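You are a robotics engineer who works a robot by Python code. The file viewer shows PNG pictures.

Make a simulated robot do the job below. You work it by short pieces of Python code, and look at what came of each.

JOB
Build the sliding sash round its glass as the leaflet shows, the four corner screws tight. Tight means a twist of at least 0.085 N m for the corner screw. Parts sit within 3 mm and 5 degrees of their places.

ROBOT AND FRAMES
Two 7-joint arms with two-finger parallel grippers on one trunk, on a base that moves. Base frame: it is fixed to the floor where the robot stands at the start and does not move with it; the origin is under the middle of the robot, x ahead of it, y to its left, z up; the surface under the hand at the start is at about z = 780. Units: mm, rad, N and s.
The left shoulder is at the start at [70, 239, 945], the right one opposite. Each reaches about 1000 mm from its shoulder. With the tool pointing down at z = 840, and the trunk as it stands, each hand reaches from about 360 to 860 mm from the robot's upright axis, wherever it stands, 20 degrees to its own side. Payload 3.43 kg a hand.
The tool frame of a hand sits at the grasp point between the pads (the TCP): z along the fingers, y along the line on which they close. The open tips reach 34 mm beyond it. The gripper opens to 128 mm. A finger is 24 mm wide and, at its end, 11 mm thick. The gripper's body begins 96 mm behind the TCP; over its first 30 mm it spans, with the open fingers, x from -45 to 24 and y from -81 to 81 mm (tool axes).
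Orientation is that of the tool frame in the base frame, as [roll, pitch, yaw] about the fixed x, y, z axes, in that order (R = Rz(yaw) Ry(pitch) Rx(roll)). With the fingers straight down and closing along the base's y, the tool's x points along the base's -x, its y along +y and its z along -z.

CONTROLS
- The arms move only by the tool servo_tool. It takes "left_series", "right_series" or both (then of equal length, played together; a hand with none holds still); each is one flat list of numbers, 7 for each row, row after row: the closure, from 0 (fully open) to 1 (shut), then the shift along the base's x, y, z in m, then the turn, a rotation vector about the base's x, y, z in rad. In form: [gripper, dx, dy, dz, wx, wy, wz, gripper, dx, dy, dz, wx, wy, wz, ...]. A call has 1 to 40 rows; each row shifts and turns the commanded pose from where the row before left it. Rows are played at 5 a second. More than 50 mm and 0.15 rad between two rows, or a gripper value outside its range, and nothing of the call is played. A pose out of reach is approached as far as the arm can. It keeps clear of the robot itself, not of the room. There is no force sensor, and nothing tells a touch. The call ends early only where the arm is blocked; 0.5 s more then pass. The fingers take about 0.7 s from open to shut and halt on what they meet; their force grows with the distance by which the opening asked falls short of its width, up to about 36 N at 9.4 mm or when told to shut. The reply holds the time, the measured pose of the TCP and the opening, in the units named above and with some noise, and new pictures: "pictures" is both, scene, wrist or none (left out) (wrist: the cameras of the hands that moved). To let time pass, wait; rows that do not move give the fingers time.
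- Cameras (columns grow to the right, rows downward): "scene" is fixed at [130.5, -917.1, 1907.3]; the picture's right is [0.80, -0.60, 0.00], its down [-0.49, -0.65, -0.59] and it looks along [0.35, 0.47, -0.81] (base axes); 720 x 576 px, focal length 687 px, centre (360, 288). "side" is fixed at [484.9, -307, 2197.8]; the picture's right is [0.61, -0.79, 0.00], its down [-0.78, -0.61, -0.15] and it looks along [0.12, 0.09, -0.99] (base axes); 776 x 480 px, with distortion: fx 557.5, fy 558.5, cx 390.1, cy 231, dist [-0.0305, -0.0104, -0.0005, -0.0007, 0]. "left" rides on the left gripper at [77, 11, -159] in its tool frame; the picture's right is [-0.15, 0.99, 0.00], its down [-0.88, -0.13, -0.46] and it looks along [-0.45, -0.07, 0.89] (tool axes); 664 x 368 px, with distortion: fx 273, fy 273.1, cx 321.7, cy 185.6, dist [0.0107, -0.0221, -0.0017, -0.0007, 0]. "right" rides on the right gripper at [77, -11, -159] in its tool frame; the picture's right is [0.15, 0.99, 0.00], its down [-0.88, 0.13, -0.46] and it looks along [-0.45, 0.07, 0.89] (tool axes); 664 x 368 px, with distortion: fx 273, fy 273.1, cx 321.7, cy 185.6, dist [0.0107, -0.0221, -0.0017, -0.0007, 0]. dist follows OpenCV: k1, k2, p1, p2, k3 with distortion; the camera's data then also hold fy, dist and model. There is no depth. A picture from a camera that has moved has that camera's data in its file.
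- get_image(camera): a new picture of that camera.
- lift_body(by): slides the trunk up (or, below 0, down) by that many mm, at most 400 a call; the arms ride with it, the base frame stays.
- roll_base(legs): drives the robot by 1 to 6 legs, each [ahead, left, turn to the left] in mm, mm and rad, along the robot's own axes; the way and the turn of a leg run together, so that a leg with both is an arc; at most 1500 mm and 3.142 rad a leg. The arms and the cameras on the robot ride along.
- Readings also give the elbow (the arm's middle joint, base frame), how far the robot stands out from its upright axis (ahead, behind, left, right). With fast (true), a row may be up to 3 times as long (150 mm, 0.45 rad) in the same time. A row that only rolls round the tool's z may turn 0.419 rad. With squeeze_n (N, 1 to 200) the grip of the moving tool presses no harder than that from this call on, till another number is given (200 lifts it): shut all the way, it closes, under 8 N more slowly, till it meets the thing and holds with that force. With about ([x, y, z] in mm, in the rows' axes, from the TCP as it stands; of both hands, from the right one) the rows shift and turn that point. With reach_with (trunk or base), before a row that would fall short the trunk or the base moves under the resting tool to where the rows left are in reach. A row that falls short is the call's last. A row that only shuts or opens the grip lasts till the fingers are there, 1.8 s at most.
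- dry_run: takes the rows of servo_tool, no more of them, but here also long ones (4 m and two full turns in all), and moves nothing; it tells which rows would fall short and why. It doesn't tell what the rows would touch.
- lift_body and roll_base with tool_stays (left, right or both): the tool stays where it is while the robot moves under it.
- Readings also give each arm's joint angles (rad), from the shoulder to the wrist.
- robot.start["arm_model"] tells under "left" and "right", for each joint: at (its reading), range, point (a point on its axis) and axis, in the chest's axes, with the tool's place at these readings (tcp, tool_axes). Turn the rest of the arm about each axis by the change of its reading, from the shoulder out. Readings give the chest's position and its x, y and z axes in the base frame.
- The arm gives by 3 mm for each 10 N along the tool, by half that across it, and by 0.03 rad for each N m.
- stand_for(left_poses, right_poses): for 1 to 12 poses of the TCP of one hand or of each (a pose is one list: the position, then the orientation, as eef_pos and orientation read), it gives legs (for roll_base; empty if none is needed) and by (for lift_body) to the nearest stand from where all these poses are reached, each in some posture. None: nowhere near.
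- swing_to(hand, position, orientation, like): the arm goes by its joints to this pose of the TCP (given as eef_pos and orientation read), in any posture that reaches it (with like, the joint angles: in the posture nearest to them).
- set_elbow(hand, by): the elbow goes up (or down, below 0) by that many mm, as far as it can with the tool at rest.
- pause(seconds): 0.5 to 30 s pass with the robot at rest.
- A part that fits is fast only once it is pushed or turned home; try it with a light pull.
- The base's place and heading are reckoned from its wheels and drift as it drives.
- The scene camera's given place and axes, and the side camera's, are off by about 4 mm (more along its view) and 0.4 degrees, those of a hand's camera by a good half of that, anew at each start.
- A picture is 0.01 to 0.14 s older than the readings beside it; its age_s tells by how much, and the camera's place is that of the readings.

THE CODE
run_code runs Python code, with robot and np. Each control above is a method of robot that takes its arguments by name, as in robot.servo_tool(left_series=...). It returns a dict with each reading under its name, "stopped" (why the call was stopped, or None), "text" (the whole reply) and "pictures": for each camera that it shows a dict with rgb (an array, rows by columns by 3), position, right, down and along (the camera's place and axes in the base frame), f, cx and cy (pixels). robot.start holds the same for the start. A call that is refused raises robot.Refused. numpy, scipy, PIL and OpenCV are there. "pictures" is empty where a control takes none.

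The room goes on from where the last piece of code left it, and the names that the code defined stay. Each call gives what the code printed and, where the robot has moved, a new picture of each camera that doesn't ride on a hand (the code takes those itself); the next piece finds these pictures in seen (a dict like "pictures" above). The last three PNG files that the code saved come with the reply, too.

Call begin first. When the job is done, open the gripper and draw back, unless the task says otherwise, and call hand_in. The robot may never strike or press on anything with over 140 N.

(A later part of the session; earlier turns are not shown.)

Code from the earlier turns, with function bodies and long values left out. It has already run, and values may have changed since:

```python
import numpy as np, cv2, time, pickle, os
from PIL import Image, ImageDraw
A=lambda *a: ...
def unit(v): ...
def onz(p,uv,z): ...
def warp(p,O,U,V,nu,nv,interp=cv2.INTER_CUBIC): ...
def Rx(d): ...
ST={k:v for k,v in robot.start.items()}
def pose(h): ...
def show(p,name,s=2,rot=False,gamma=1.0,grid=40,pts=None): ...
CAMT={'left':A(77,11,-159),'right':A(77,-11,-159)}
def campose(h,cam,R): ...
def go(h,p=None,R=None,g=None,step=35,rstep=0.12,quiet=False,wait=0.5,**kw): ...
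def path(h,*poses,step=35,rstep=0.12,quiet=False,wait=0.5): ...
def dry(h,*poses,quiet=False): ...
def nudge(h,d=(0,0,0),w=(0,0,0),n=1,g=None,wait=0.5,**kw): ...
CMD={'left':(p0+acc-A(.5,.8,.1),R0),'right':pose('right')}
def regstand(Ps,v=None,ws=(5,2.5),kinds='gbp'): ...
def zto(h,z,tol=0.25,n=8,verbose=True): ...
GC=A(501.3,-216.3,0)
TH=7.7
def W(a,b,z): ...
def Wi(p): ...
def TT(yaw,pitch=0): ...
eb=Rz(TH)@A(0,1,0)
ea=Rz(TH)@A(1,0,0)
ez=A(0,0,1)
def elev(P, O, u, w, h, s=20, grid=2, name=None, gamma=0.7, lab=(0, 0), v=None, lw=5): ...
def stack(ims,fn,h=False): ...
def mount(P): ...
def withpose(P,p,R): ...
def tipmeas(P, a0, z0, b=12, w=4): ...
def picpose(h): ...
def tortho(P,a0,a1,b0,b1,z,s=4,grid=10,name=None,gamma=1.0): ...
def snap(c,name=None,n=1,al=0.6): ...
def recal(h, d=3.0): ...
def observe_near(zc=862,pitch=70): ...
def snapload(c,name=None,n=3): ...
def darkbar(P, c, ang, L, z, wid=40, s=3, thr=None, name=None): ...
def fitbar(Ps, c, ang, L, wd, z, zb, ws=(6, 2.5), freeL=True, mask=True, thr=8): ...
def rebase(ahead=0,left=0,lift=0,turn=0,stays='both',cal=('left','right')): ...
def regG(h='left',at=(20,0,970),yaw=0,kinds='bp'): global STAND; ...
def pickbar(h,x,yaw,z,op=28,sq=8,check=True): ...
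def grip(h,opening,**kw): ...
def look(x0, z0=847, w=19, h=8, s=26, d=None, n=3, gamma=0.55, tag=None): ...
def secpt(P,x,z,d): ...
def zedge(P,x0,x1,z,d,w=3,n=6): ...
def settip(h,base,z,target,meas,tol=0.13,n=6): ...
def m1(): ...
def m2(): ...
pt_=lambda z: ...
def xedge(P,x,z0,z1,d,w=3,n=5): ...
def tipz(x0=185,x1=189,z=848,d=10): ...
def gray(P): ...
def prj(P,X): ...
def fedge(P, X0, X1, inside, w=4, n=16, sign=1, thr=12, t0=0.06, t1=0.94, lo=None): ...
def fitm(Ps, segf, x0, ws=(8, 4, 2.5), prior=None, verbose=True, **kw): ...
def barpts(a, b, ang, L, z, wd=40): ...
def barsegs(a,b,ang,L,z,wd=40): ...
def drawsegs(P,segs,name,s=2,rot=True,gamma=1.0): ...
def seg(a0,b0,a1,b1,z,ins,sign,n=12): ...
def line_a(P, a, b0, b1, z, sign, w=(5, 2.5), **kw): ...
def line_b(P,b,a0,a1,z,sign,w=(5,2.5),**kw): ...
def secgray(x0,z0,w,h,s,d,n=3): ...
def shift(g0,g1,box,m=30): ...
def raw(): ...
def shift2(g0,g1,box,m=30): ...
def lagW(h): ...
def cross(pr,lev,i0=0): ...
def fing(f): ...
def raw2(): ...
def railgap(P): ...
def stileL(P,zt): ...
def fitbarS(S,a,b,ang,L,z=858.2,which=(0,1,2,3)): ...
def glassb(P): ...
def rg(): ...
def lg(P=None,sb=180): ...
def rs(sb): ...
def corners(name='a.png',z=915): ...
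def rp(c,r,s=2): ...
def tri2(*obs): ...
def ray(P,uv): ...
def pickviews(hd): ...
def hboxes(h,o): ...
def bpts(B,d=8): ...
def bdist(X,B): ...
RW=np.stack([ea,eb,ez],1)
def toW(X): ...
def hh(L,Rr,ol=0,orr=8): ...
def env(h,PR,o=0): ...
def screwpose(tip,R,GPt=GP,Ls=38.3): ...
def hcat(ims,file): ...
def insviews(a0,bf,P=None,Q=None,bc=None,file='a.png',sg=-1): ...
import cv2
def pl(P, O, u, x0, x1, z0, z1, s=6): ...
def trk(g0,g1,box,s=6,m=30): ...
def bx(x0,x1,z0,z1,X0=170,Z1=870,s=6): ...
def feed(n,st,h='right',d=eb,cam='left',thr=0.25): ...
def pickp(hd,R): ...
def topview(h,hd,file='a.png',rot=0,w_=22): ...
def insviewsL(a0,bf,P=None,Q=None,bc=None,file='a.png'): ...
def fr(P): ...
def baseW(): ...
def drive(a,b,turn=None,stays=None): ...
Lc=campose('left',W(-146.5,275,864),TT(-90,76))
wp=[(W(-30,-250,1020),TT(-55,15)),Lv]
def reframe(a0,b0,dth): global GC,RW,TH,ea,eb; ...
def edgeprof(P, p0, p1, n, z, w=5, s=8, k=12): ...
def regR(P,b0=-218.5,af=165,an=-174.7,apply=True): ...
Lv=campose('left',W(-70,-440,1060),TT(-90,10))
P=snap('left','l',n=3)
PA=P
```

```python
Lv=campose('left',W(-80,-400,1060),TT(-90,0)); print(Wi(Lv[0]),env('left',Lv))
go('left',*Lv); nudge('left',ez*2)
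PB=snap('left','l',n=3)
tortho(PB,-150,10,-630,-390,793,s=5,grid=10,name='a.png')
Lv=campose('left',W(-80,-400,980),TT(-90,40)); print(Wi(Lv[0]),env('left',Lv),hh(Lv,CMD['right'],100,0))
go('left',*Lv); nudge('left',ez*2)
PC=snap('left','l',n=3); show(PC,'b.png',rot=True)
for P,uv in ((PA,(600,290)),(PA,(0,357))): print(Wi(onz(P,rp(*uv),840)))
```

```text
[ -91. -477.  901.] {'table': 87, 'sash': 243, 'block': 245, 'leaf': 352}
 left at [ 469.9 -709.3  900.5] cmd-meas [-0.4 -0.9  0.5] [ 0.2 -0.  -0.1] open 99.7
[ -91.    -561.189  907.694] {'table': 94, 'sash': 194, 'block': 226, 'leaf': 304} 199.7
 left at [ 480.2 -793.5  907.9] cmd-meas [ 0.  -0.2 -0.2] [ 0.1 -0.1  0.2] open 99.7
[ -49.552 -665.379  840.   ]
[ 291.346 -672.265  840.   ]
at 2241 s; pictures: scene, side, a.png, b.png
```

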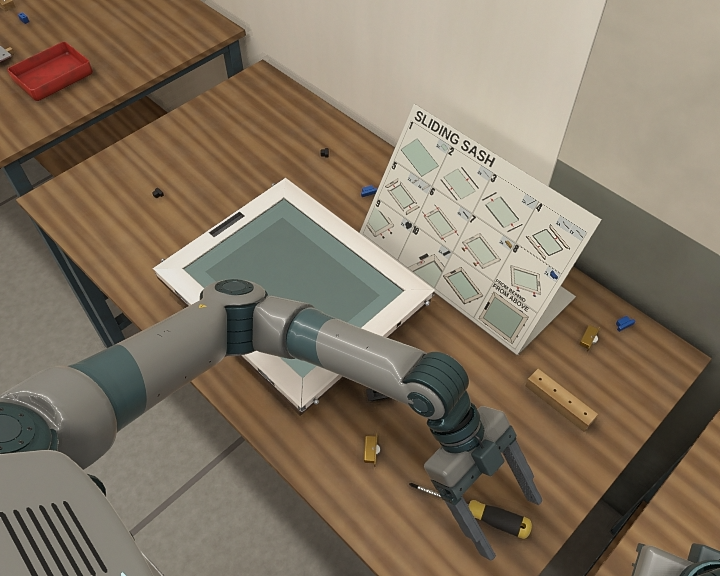

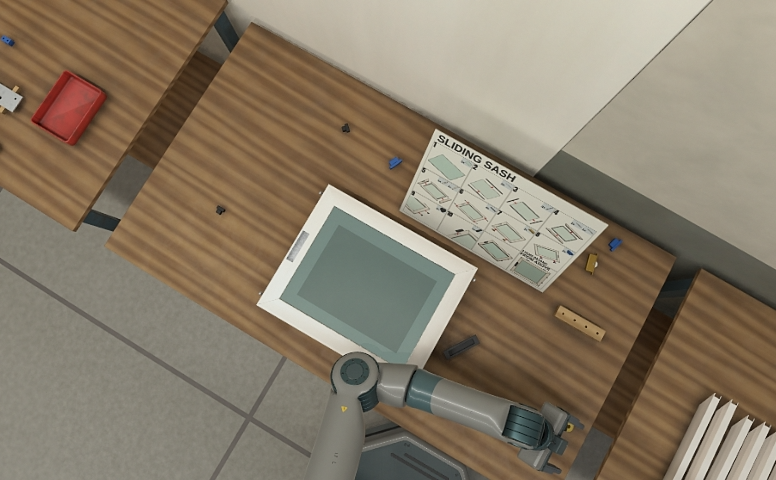

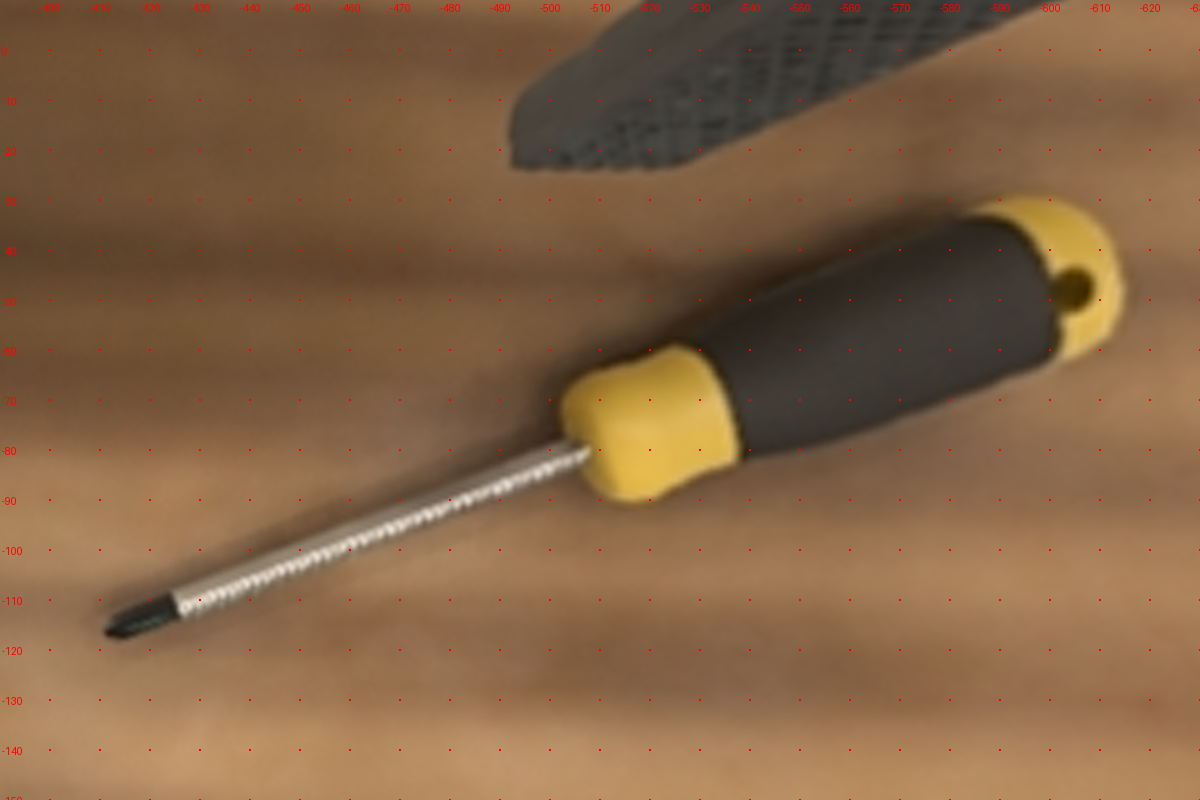

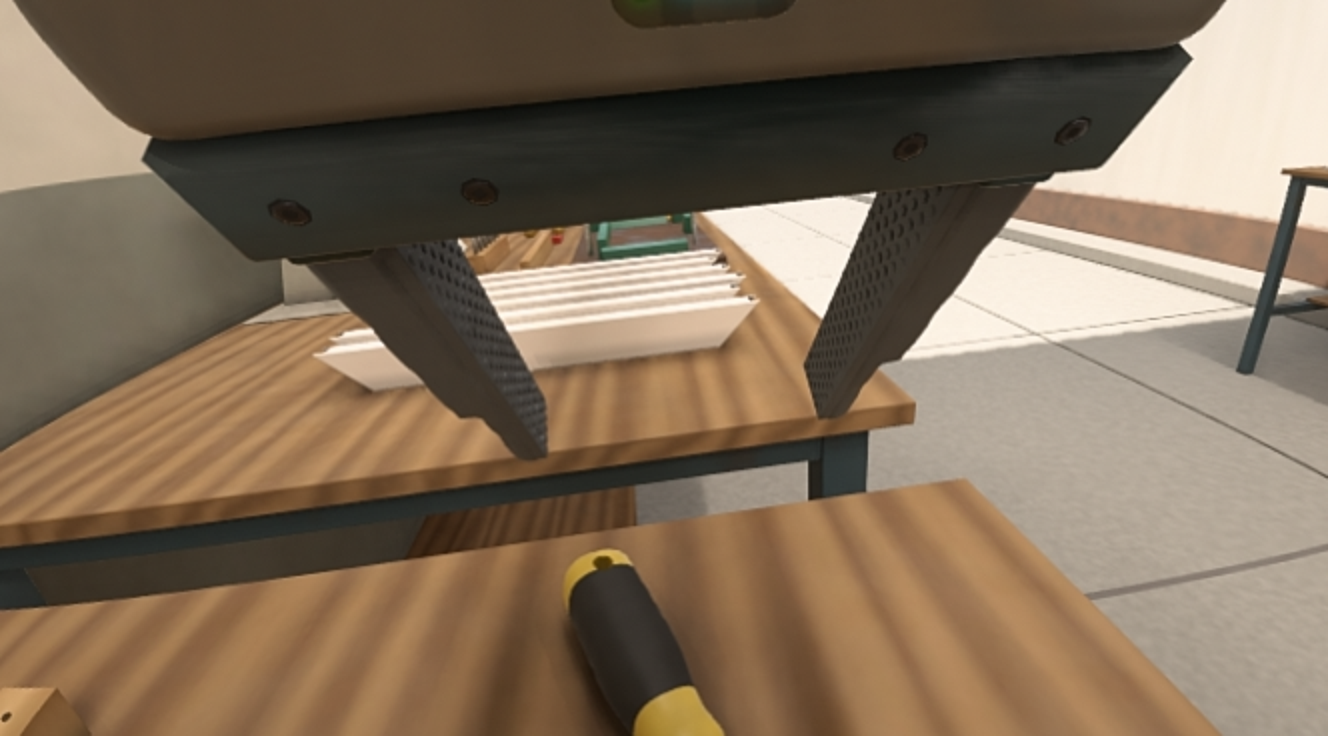

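```python
for z in (800,810,820,830,840):
    print(z,Wi(onz(PA,rp(600,290),z)).round(),Wi(onz(PC,rp(600,438),z)).round(),Wi(onz(PC,rp(0,528),z)).round())
print(Wi(onz(PC,rp(965,479),780.2)), Wi(onz(PC,rp(372,390),812)))
# driver
tipW=Wi(onz(PB,prj(PB,W(-116.3,-411,793)),786)); print(tipW)
I=[tortho(P,-90,-10,-630,-490,796,s=6,grid=10) for P in (PA,PB,PC)]
C=Image.new('RGB',(I[0].width,3*I[0].height))
for k,i in enumerate(I): C.paste(i,(0,k*i.height))
C.resize((C.width*2//3,C.height*2//3)).save('a.png')
```

```text
800 [ -46. -707.  800.] [ -44. -719.  800.] [ 339. -708.  800.]
810 [ -47. -696.  810.] [ -46. -701.  810.] [ 316. -691.  810.]
820 [ -48. -686.  820.] [ -48. -683.  820.] [ 293. -674.  820.]
830 [ -49. -676.  830.] [ -50. -666.  830.] [ 269. -657.  830.]
840 [ -50. -665.  840.] [ -52. -648.  840.] [ 246. -639.  840.]
[-256.2   -647.134  780.2  ] [ 143.045 -829.175  812.   ]
[[-117.254 -411.392  786.   ]]
at 2241 s; pictures: a.png
```

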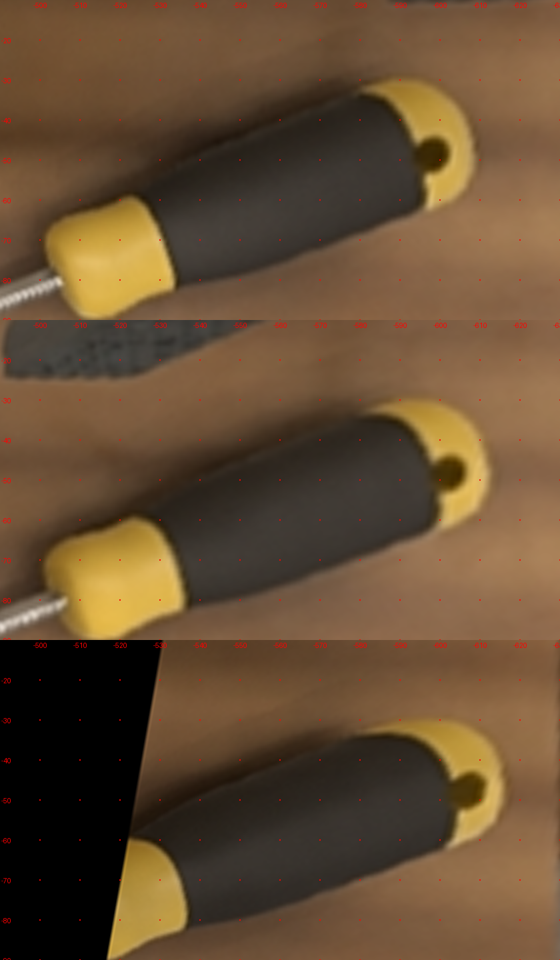

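```python
SD0=dict(tip=A(-117.3,-411.4,786),yaw=111.6)
wp=[(W(-80,-480,1000),TT(-70,25)),(W(-100,-200,1020),TT(-10,35))]
if dry('left',*wp): path('left',*wp)
grip('left',0)
ud=np.cos(np.radians(111.6))*ea+np.sin(np.radians(111.6))*eb
Rd=TT(111.6,40); pd=W(-117.3,-411.4,816.3)-ud*179.4; print(Wi(pd),env('right',(pd,Rd),70))
grip('right',70,squeeze_n=200)
wp=[(W(-60,-680,1020),TT(60,25)),(pd+ez*130,Rd),(pd+ez*50,Rd)]
for q in wp: print(hh(CMD['left'],q,0,70))
if dry('right',*wp,(pd,Rd)):
    recal('right'); path('right',*wp)
    Q=snap('right','r',n=3); show(Q,'b.png',rot=True); tortho(Q,-130,10,-630,-400,795,s=5,grid=10,name='a.png')
print(ST['right_joint angles'])
```

```text
5 rows: every row is in reach
 left at [ 424.3 -436.3 1019.2] cmd-meas [ 0.9 -0.4  0.8] [-0.2  0.1  0.1] open 99.7
left opening 0.2
[ -51.258 -578.202  816.3  ] {'table': 2, 'sash': 320, 'block': 135, 'leaf': 999}
right opening 70.1
361.3
328.5
354.7
7 rows: every row is in reach
right cmd offset [-0.81 -1.61  0.97] [ 0.07 -0.17  0.07] sd [0.33 0.41 0.73] [0.03 0.03 0.01]
 right at [ 522.9 -802.1  868.2] cmd-meas [-1.1 -3.5 -1.9] [-0.1 -0.1  0.1] open 70.1
[1.415, 0.756, -1.85, 1.62, 2.18, -0.939, -1.414]
at 2261 s; pictures: scene, side, b.png, a.png
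```

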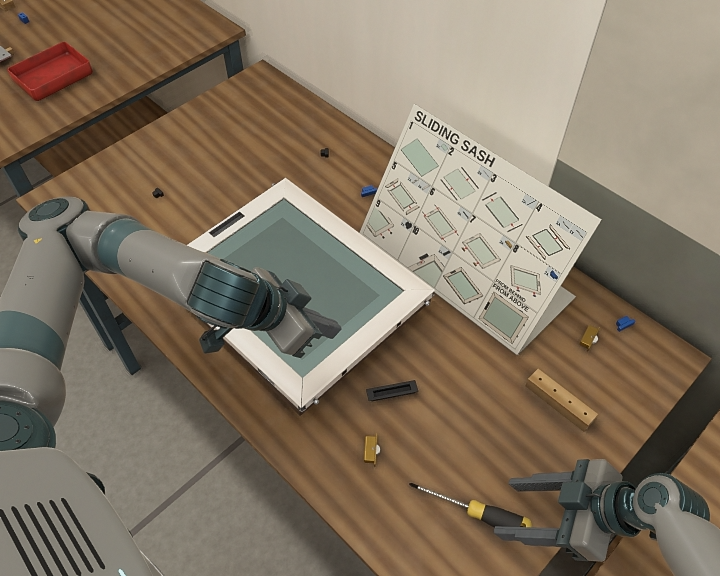

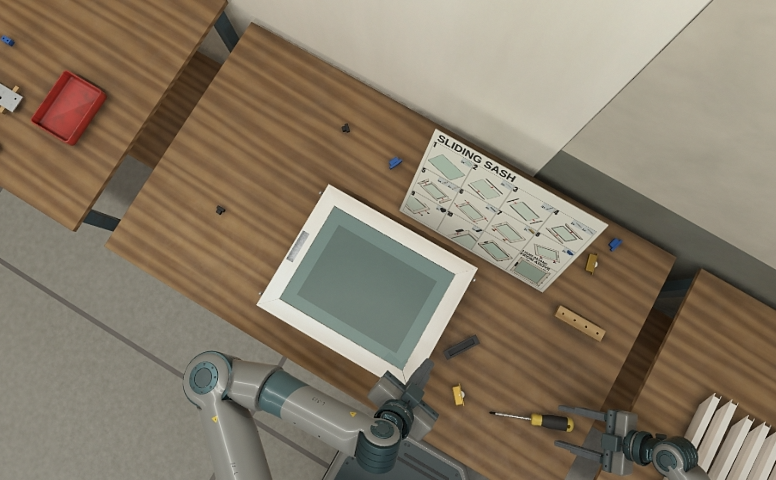

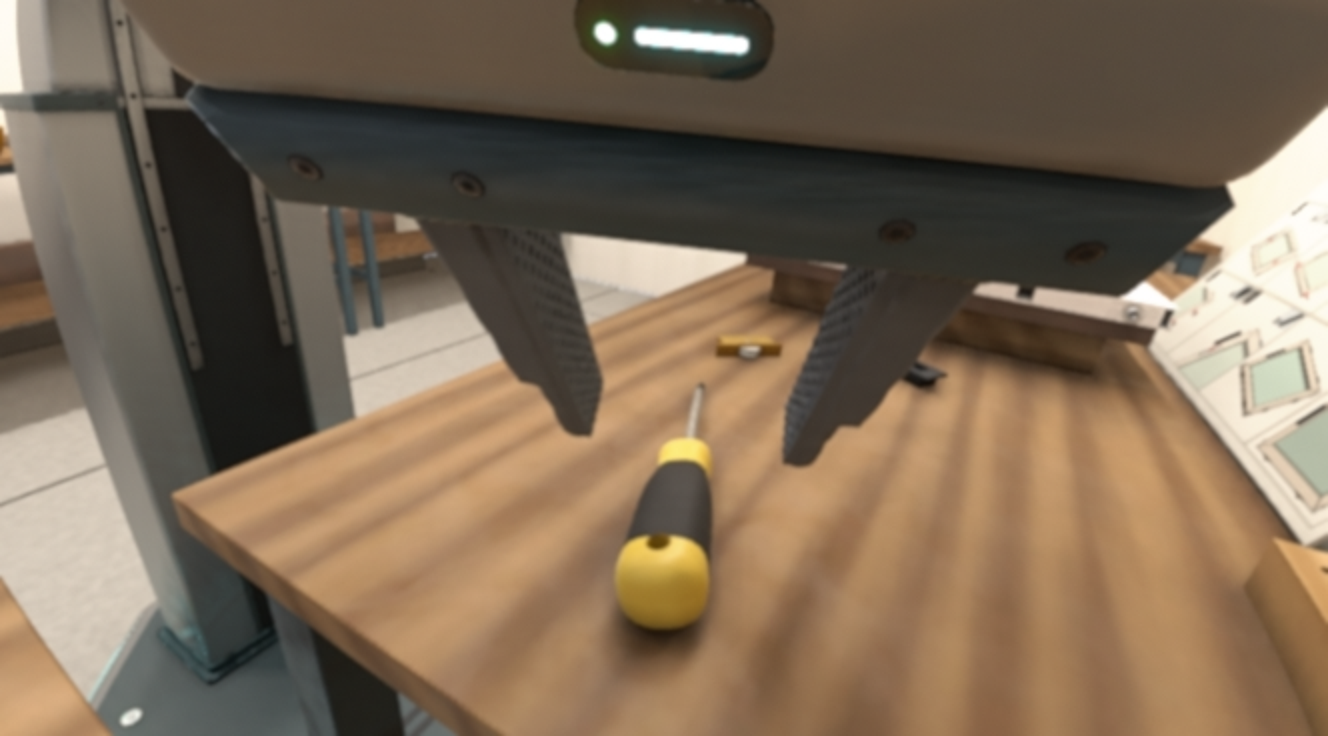

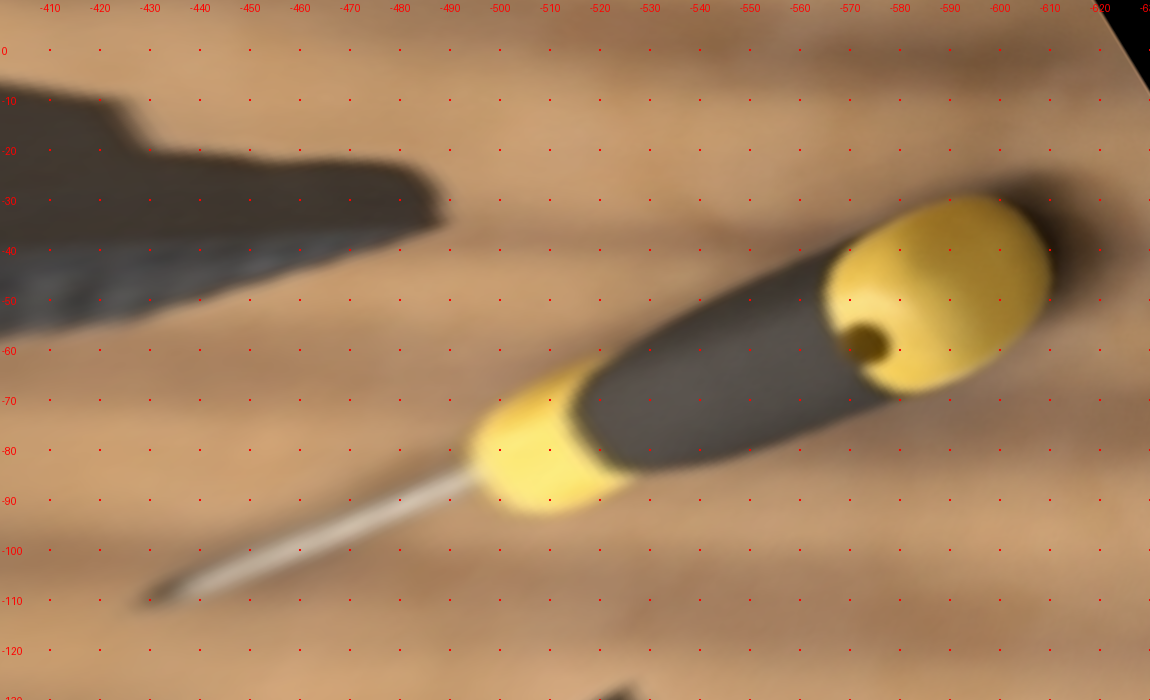

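```python
go('right',pd+ez*12,Rd,step=10); go('right',pd+ez*0.7,Rd,step=4)
print(Wi(pose('right')[0]),lagW('right'))
Q=snap('right','r',n=3); show(Q,'b.png',rot=True)
```

```text
right at [ 519.7 -805.2  827.7] cmd-meas [ 2.1 -0.4  0.6] [-0.1 -0.1  0.1] open 70.1
 right at [ 522.  -804.6  817.3] cmd-meas [-0.2 -1.  -0.3] [-0.1 -0.1  0.1] open 70.1
[ -50.931 -577.282  817.3  ] [-0.3 -0.9 -0.3]
at 2264 s; pictures: scene, side, b.png
```

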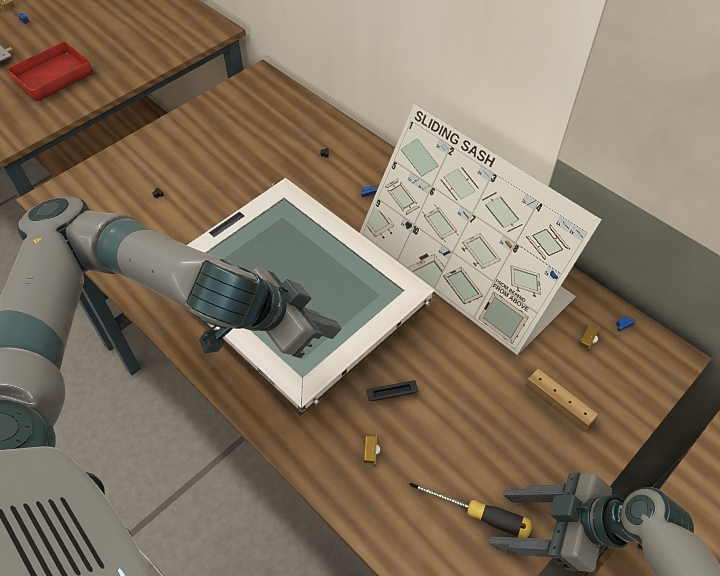

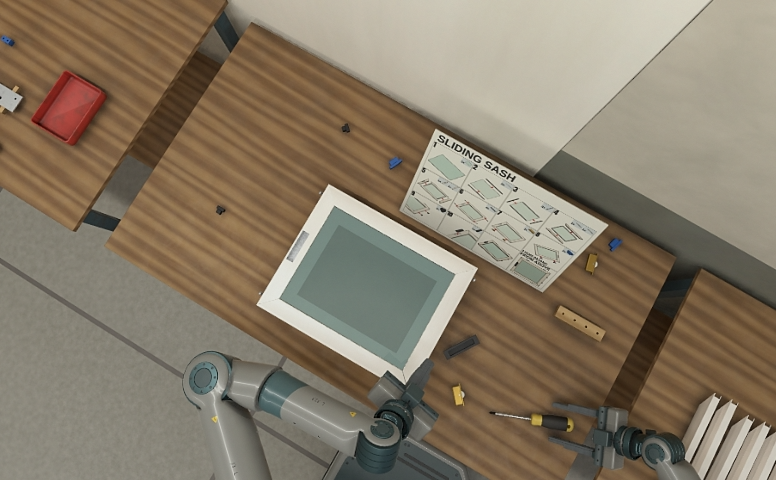

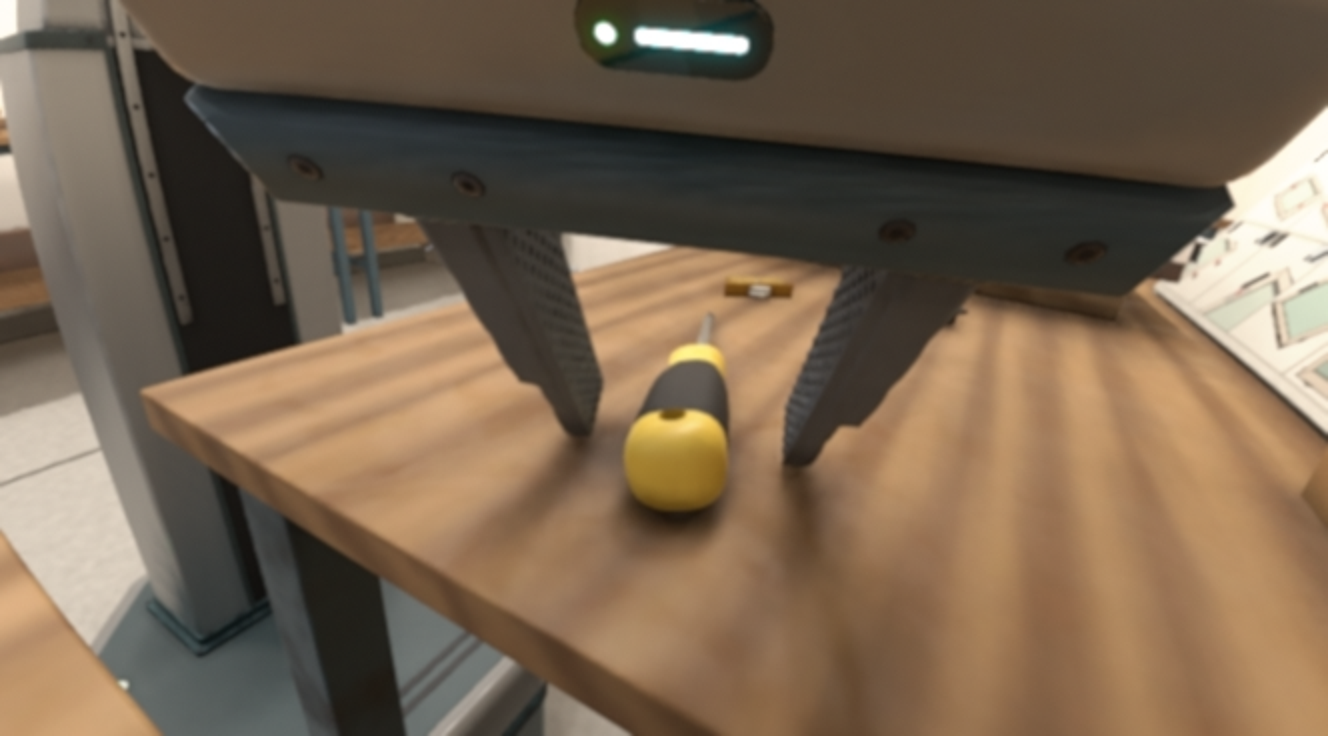

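```python
grip('right',42)
Q=snap('right','r',n=3)
def toolview(Q,h,O,u,v,w,hh_,s=8,file=None,grid=5,gamma=0.8):
    # plane through tool point O with tool axes u (right), v (up)
    p,R=pose(h); return elev(Q,p+R@A(*O),R@A(*u),w,hh_,s,grid=grid,v=R@A(*v),gamma=gamma,name=file)
be=np.radians(47.2); dT=A(-np.sin(be),0,np.cos(be)); nT=A(-np.cos(be),0,-np.sin(be))
cT=Rd.T@(ud*14.4-ez*21.5); print(cT)
toolview(Q,'right',cT,(0,-1,0),nT,40,30,s=14,file='a.png');
```

```text
right opening 42.1
[ 2.789  0.    25.726]
at 2266 s; pictures: scene, side, a.png
```

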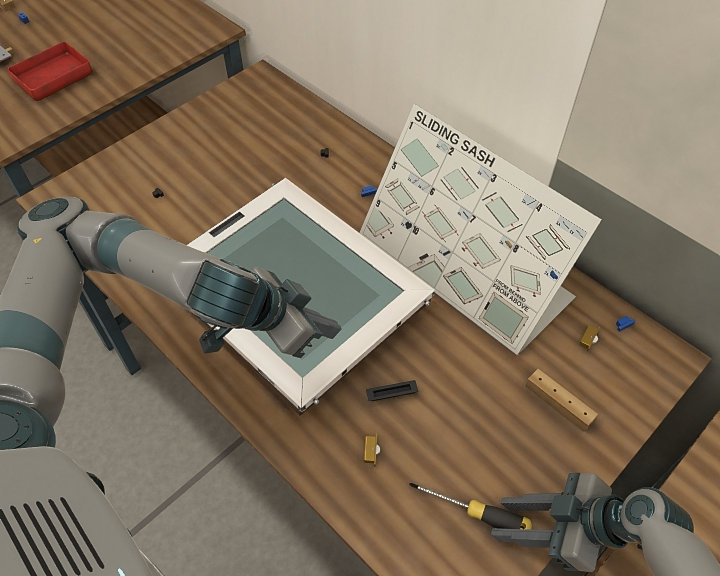

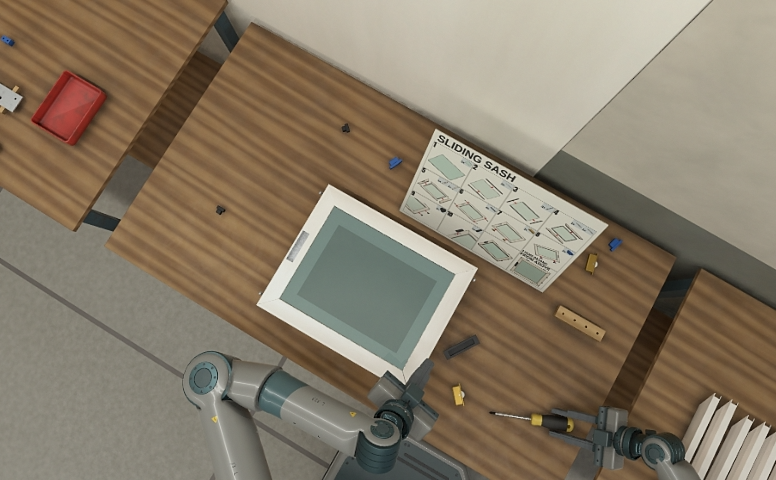

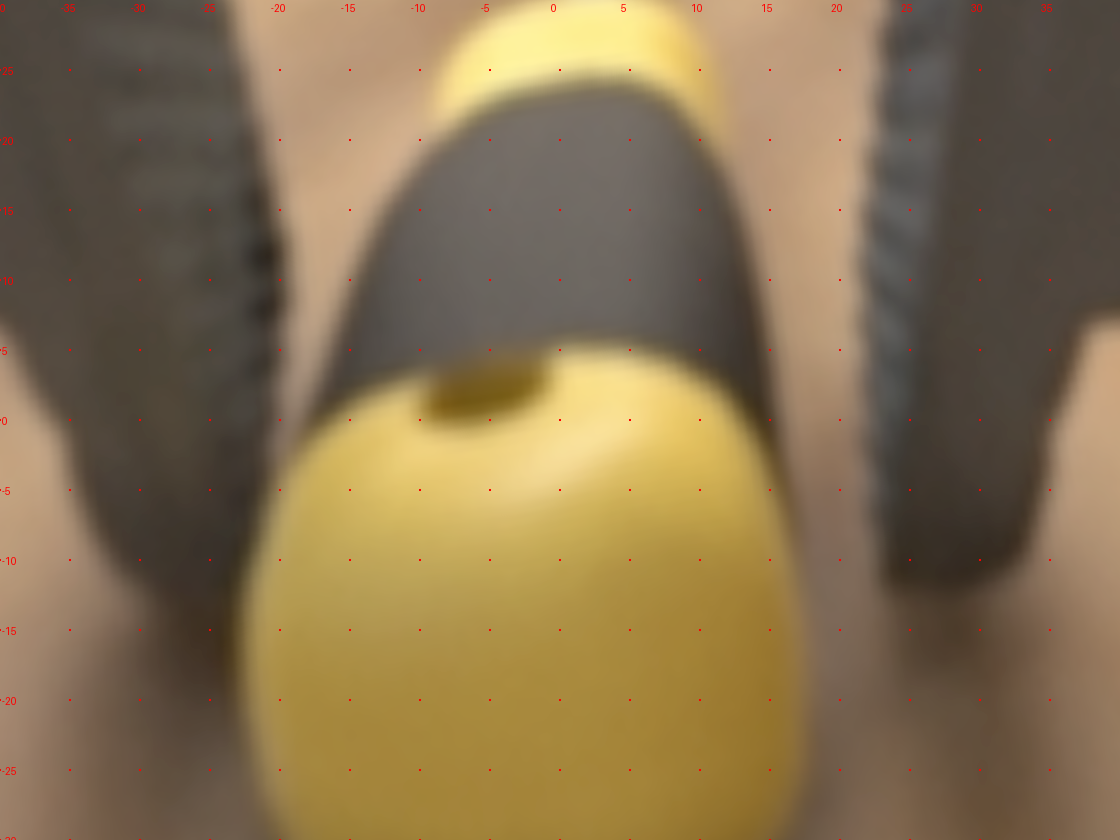

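```python
nudge('right',Rd[:,1]*1.7-ez*0.5)
grip('right',34); grip('right',0,squeeze_n=200)
SD0['pickR']=(Wi(CMD['right'][0]),111.6,40); print(SD0,lagW('right'))
Q=snap('right','r',n=3); toolview(Q,'right',cT,(0,-1,0),nT,40,50,s=8,file='b.png')
go('right',CMD['right'][0]+ez*30,None,step=6); print(ST['right_opening'])
Q=snap('right','r',n=3); toolview(Q,'right',cT,(0,-1,0),nT,40,50,s=8,file='a.png');
```

```text
right opening 34.1
right opening 32.7
{'tip': array([-117.3, -411.4,  786. ]), 'yaw': 111.6, 'pickR': (array([ -52.839, -578.828,  816.5  ]), 111.6, 40)} [-0.4 -1.3  0.1]
 right at [ 520.6 -805.3  847.2] cmd-meas [-0.3 -1.1 -0.7] [-0.1 -0.2  0.3] open 32.7
32.7
at 2272 s; pictures: scene, side, b.png, a.png
```

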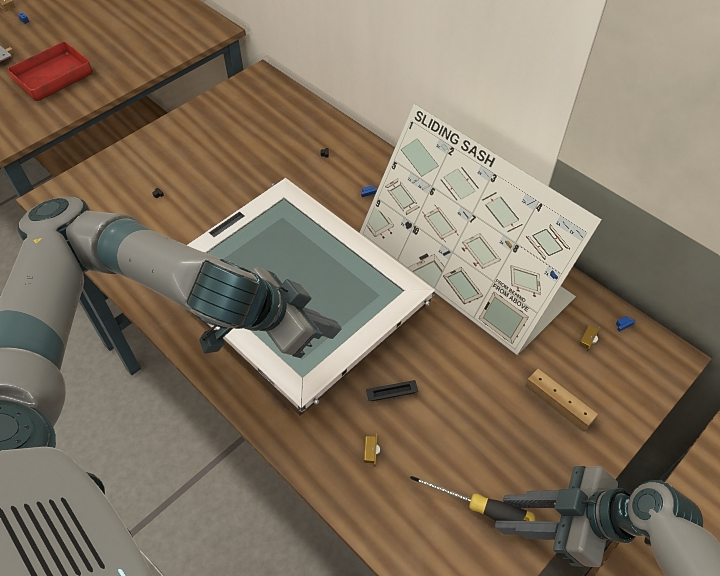

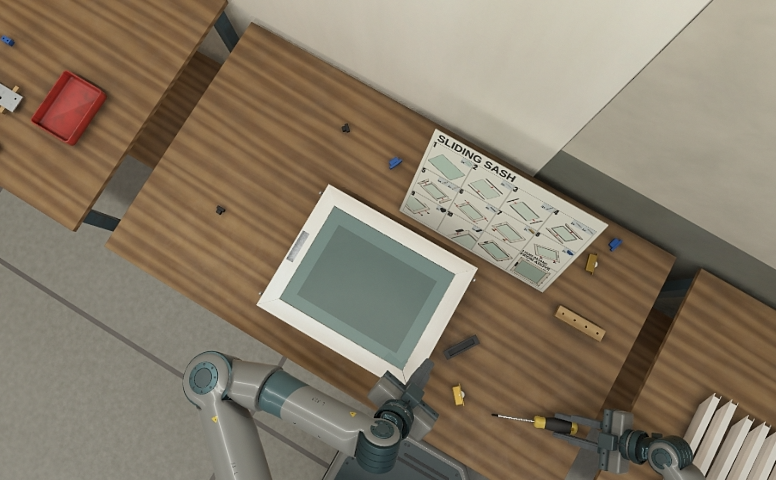

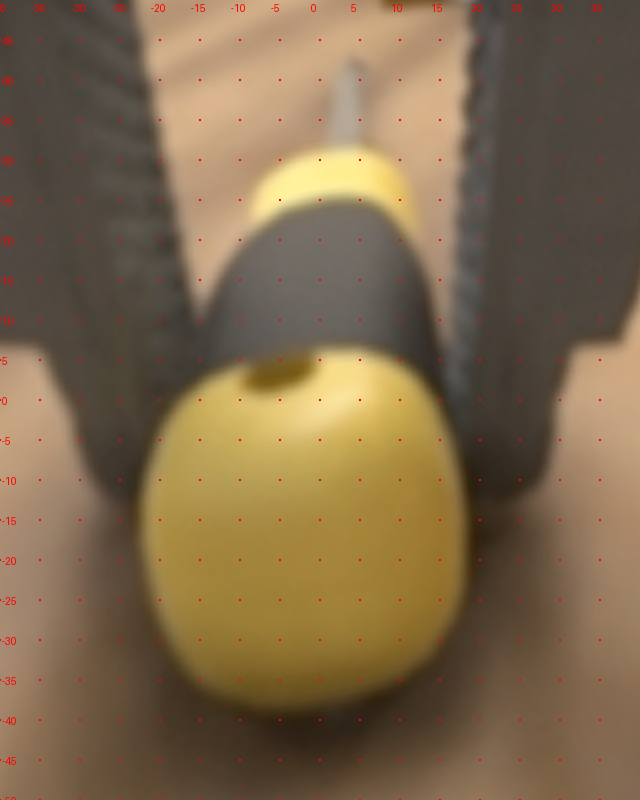

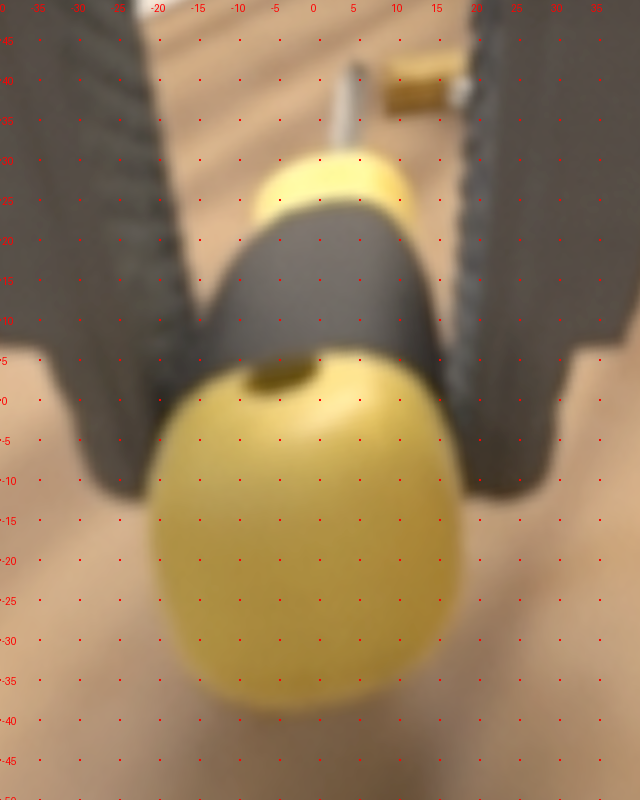

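```python
from scipy.spatial.transform import Rotation as SR
DRV=dict(tip=cT+165*dT,d=dT.copy())
def drvpose(tip,d,phi,D=None):
    D=D or DRV; d=unit(d); dt=unit(D['d']); nt=unit(nT-dt*(nT@dt)); 
    up=unit(ez-d*(ez@d)); up=SR.from_rotvec(d*np.radians(phi)).apply(up)
    R=np.stack([d,up,np.cross(d,up)],1)@np.stack([dt,nt,np.cross(dt,nt)],1).T
    return np.array(tip)-R@D['tip'],R
def tipnow(h): p,R=pose(h); return p+R@DRV['tip']
go('right',CMD['right'][0]+ez*90,None)
q=drvpose(W(-100,-330,920),eb,0); print(Wi(q[0]),hh(CMD['left'],q,0,33))
go('right',*q)
drive(-735,-440)
def presspose(a,b,yaw,pitch,z=858.2):
    R=TT(yaw,pitch); return W(a,b,z)-R@A(11,0,32.3),R
LP=presspose(-150,-150,30,45); print(Wi(LP[0]),Wi(LP[0]+LP[1]@CAMT['left']),env('left',LP))
print(dry('left',(LP[0]+ez*40,LP[1]),LP))
sw=[drvpose(W(-141.8,-218,849),eb,f) for f in (0,-30,-60,-30,0,25,50)]
for q in sw: print(env('right',q,33),hh(LP,q,0,33))
print(dry('right',drvpose(W(-141.8,-250,880),eb,0),*sw))
```

```text
right at [ 519.6 -804.7  935. ] cmd-meas [ 0.7 -1.7  1.5] [-0.1 -0.2  0.3] open 32.7
[-100.    -510.433  940.771] 269.8
 right at [ 466.1 -745.5  940.5] cmd-meas [-1.3  0.9  0.3] [-0.  -0.2  0.1] open 32.7
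drive None [-731.6 -441.2   -0.1] L [-218. -205. 1019.] R [-218. -514.  940.]
[-163.044 -157.531  888.818] [-313.063 -231.443  946.8  ] {'table': 76, 'sash': 0, 'block': 408, 'leaf': 333}
3 rows: every row is in reach
True
{'table': 56, 'sash': 155, 'block': 248, 'leaf': 302} 125.0
{'table': 44, 'sash': 155, 'block': 285, 'leaf': 307} 131.7
{'table': 36, 'sash': 155, 'block': 293, 'leaf': 319} 128.6
{'table': 44, 'sash': 155, 'block': 285, 'leaf': 307} 131.7
{'table': 56, 'sash': 155, 'block': 248, 'leaf': 302} 125.0
{'table': 46, 'sash': 155, 'block': 204, 'leaf': 293} 123.2
{'table': 40, 'sash': 155, 'block': 132, 'leaf': 281} 124.0
14 rows: every row is in reach
True
at 2278 s; pictures: scene, side
```

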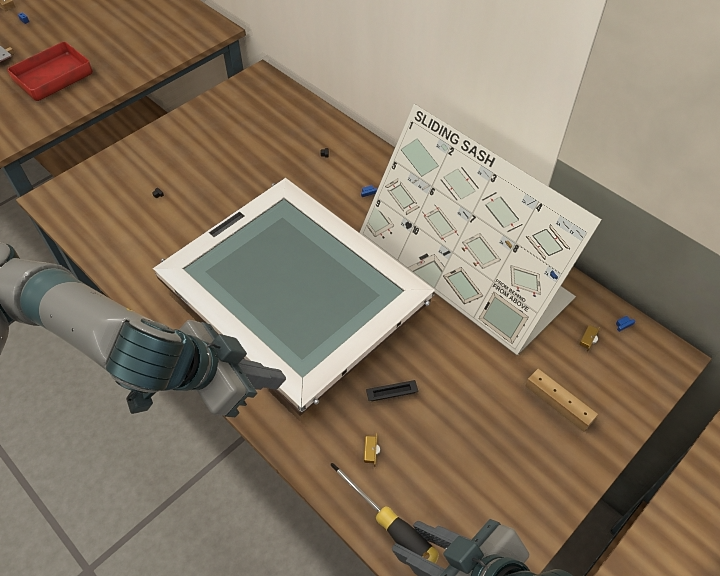

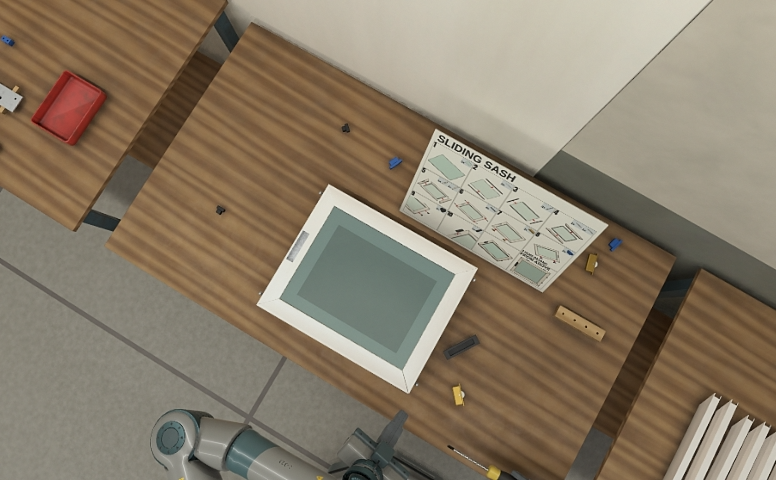

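```python
recal('right'); recal('left')
Lt=campose('left',W(-185,-225,1085),TT(0,0)); q=drvpose(W(-141.8,-240,849),eb,0)
print(hh(Lt,q,0,33),env('left',Lt))
if dry('left',Lt):
    go('left',*Lt); nudge('left',ez*2)
    go('right',q[0]+ez*25-eb*15,q[1]); go('right',q[0]-eb*3,q[1],step=8); nudge('right',eb*3)
    PT=snap('left','l',n=4); TOP=dict(P=PT,pose=pose('right'),cmd=CMD['right'])
    tortho(PT,-165,-120,-350,-195,849,s=9,grid=5,name='a.png')
    Q=snap('right','r',n=4); TOP['Q']=Q
    elev(Q,W(-141.8,-218,849),ea,16,16,18,grid=2,lab=(-141.8,849),gamma=0.8,name='b.png')
    print(Wi(tipnow('right')))
```

```text
right cmd offset [ 0.58  0.05 -0.7 ] [ 0.04  0.02 -0.04] sd [0.57 0.68 0.6 ] [0.03 0.07 0.06]
left cmd offset [ 0.48 -0.5  -1.23] [-0.01 -0.    0.13] sd [0.47 0.19 0.5 ] [0.02 0.04 0.04]
145.0 {'table': 112, 'sash': 36, 'block': 326, 'leaf': 315}
2 rows: every row is in reach
 left at [ 421.2 -476.1  925.2] cmd-meas [0.7 2.7 0.8] [-0.   0.1 -0.2] open 0.2
 right at [ 413.3 -673.   894. ] cmd-meas [ 0.5 -2.5  0.8] [ 0.1 -0.2  0.2] open 32.6
 right at [ 412.3 -661.9  868.1] cmd-meas [-0.  -1.7  1.7] [ 0.1 -0.2  0.2] open 32.6
[-141.017 -239.795  847.05 ]
at 2300 s; pictures: scene, side, a.png, b.png
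```

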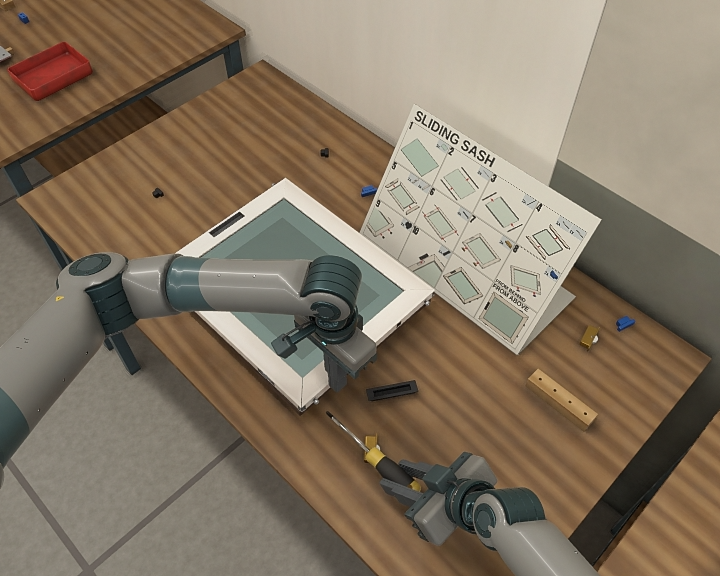

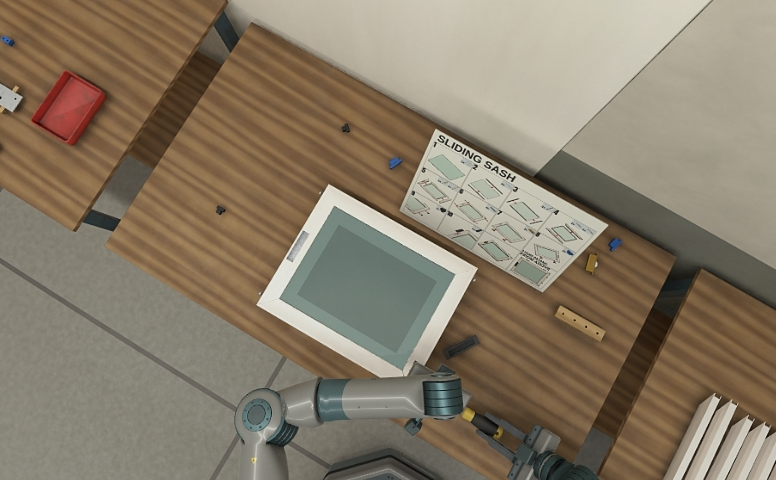

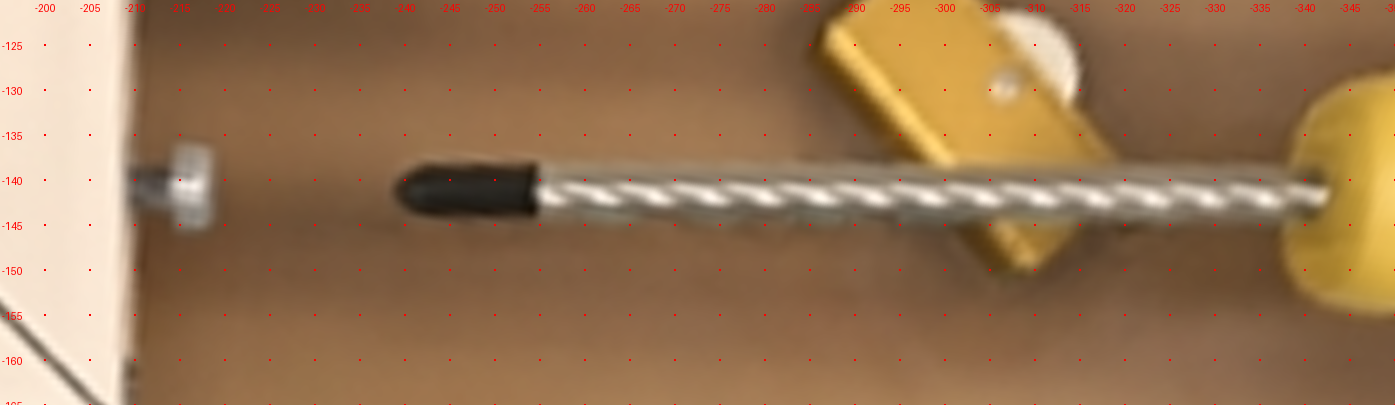

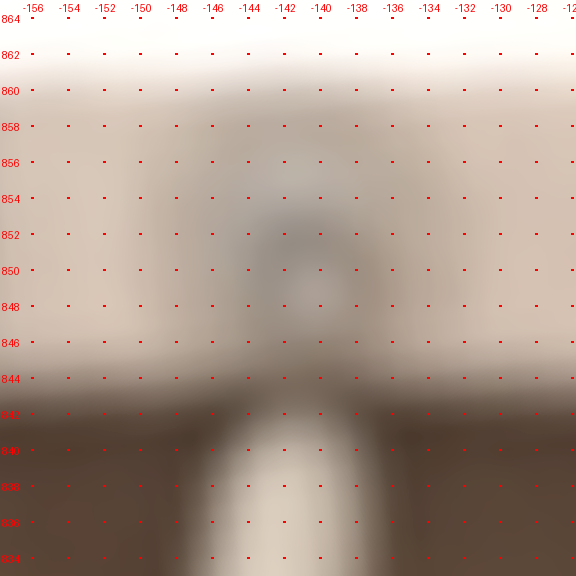

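```python
def axview(P,C,d,x0=-12,x1=45,hw=9,s=12):
    # picture of the plane through C that holds the axis d and faces the camera; x runs along -d
    w=unit(C-P['position']); v=unit(np.cross(d,w)); 
    if v@(ez+0.3*ea)<0: v=-v
    return warp(P,C-d*x0+v*hw,-d/s,-v/s,int((x1-x0)*s),int(2*hw*s)),v
def meas_tip(P,C,d,s=12):
    im,v=axview(P,C,d,-6,24,9,s); g=im.astype(float).max(2)
    col=g[:,int(11*s):int(18*s)].mean(1); i=col[3*s:15*s].argmin()+3*s; lo=col[i]
    e=[]
    for sg in (-1,1):
        bg=col[np.clip(i+sg*int(5.2*s),0,len(col)-1)]; j=i
        while 0<j<len(col)-1 and col[j]<(lo+bg)/2: j+=sg
        e.append(j-sg*(col[j]-(lo+bg)/2)/max(1e-6,col[j]-col[j-sg]))
    yc=np.mean(e); row=g[int(yc-1.5*s):int(yc+1.5*s)].mean(0)
    k=np.gradient(cv2.GaussianBlur(row[None],(0,0),4)[0]); j=k[16*s:].argmax()+16*s
    return np.round([9-yc/s,j/s-6-16.0,(e[1]-e[0])/s],2),v
def swingto(h,tip,d,f0,f1,dstep=5.0,tip1=None,wait=0.5):
    n=max(1,int(np.ceil(abs(f1-f0)/dstep))); tip1=tip if tip1 is None else tip1
    path(h,*[drvpose(tip+(tip1-tip)*k/n,d,f0+(f1-f0)*k/n) for k in range(1,n+1)],quiet=True,wait=wait)
C0=W(-141.8,-240,849); f=0; LOG=[]; ims=[]
for f1 in (0,-30,-58,-30,0,25,48,0):
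    if f1!=f: swingto('right',C0,eb,f,f1)
    f=f1; P=snap('left','l',n=2); m,v=meas_tip(P,C0,eb); tn=Wi(tipnow('right'))-Wi(C0)
    LOG.append((f,m,v,pose('right'))); print(f,m,(RW.T@v).round(2),'reading',tn.round(1)); ims.append(axview(P,C0,eb,-30,45,9,8)[0])
Image.fromarray(np.vstack(ims)).save('a.png')
```

```text
0 [ 0.52 -1.33  5.65] [0.98 0.   0.19] reading [ 0.8  0.2 -2. ]
-30 [ 0.85 -2.    4.54] [ 0.98 -0.    0.19] reading [-0.9  1.3  0.3]
-58 [ 0.75 -1.17  4.66] [ 0.98 -0.    0.19] reading [-0.8 -0.4 -0. ]
-30 [ 1.97 -0.92  4.67] [0.98 0.   0.19] reading [ 0.6 -0.9 -1.6]
0 [ 0.31 -2.17  5.64] [0.98 0.   0.19] reading [-0.3  1.6 -0.3]
25 [-0.25 -1.    5.17] [ 0.98 -0.    0.19] reading [1.1 0.1 0.2]
48 [-0.81 -0.58  4.2 ] [0.98 0.   0.19] reading [ 1.3  0.2 -1.4]
0 [ 0.75 -1.    5.61] [ 0.98 -0.    0.19] reading [ 0.4  0.5 -1.3]
at 2317 s; pictures: scene, side, a.png
```

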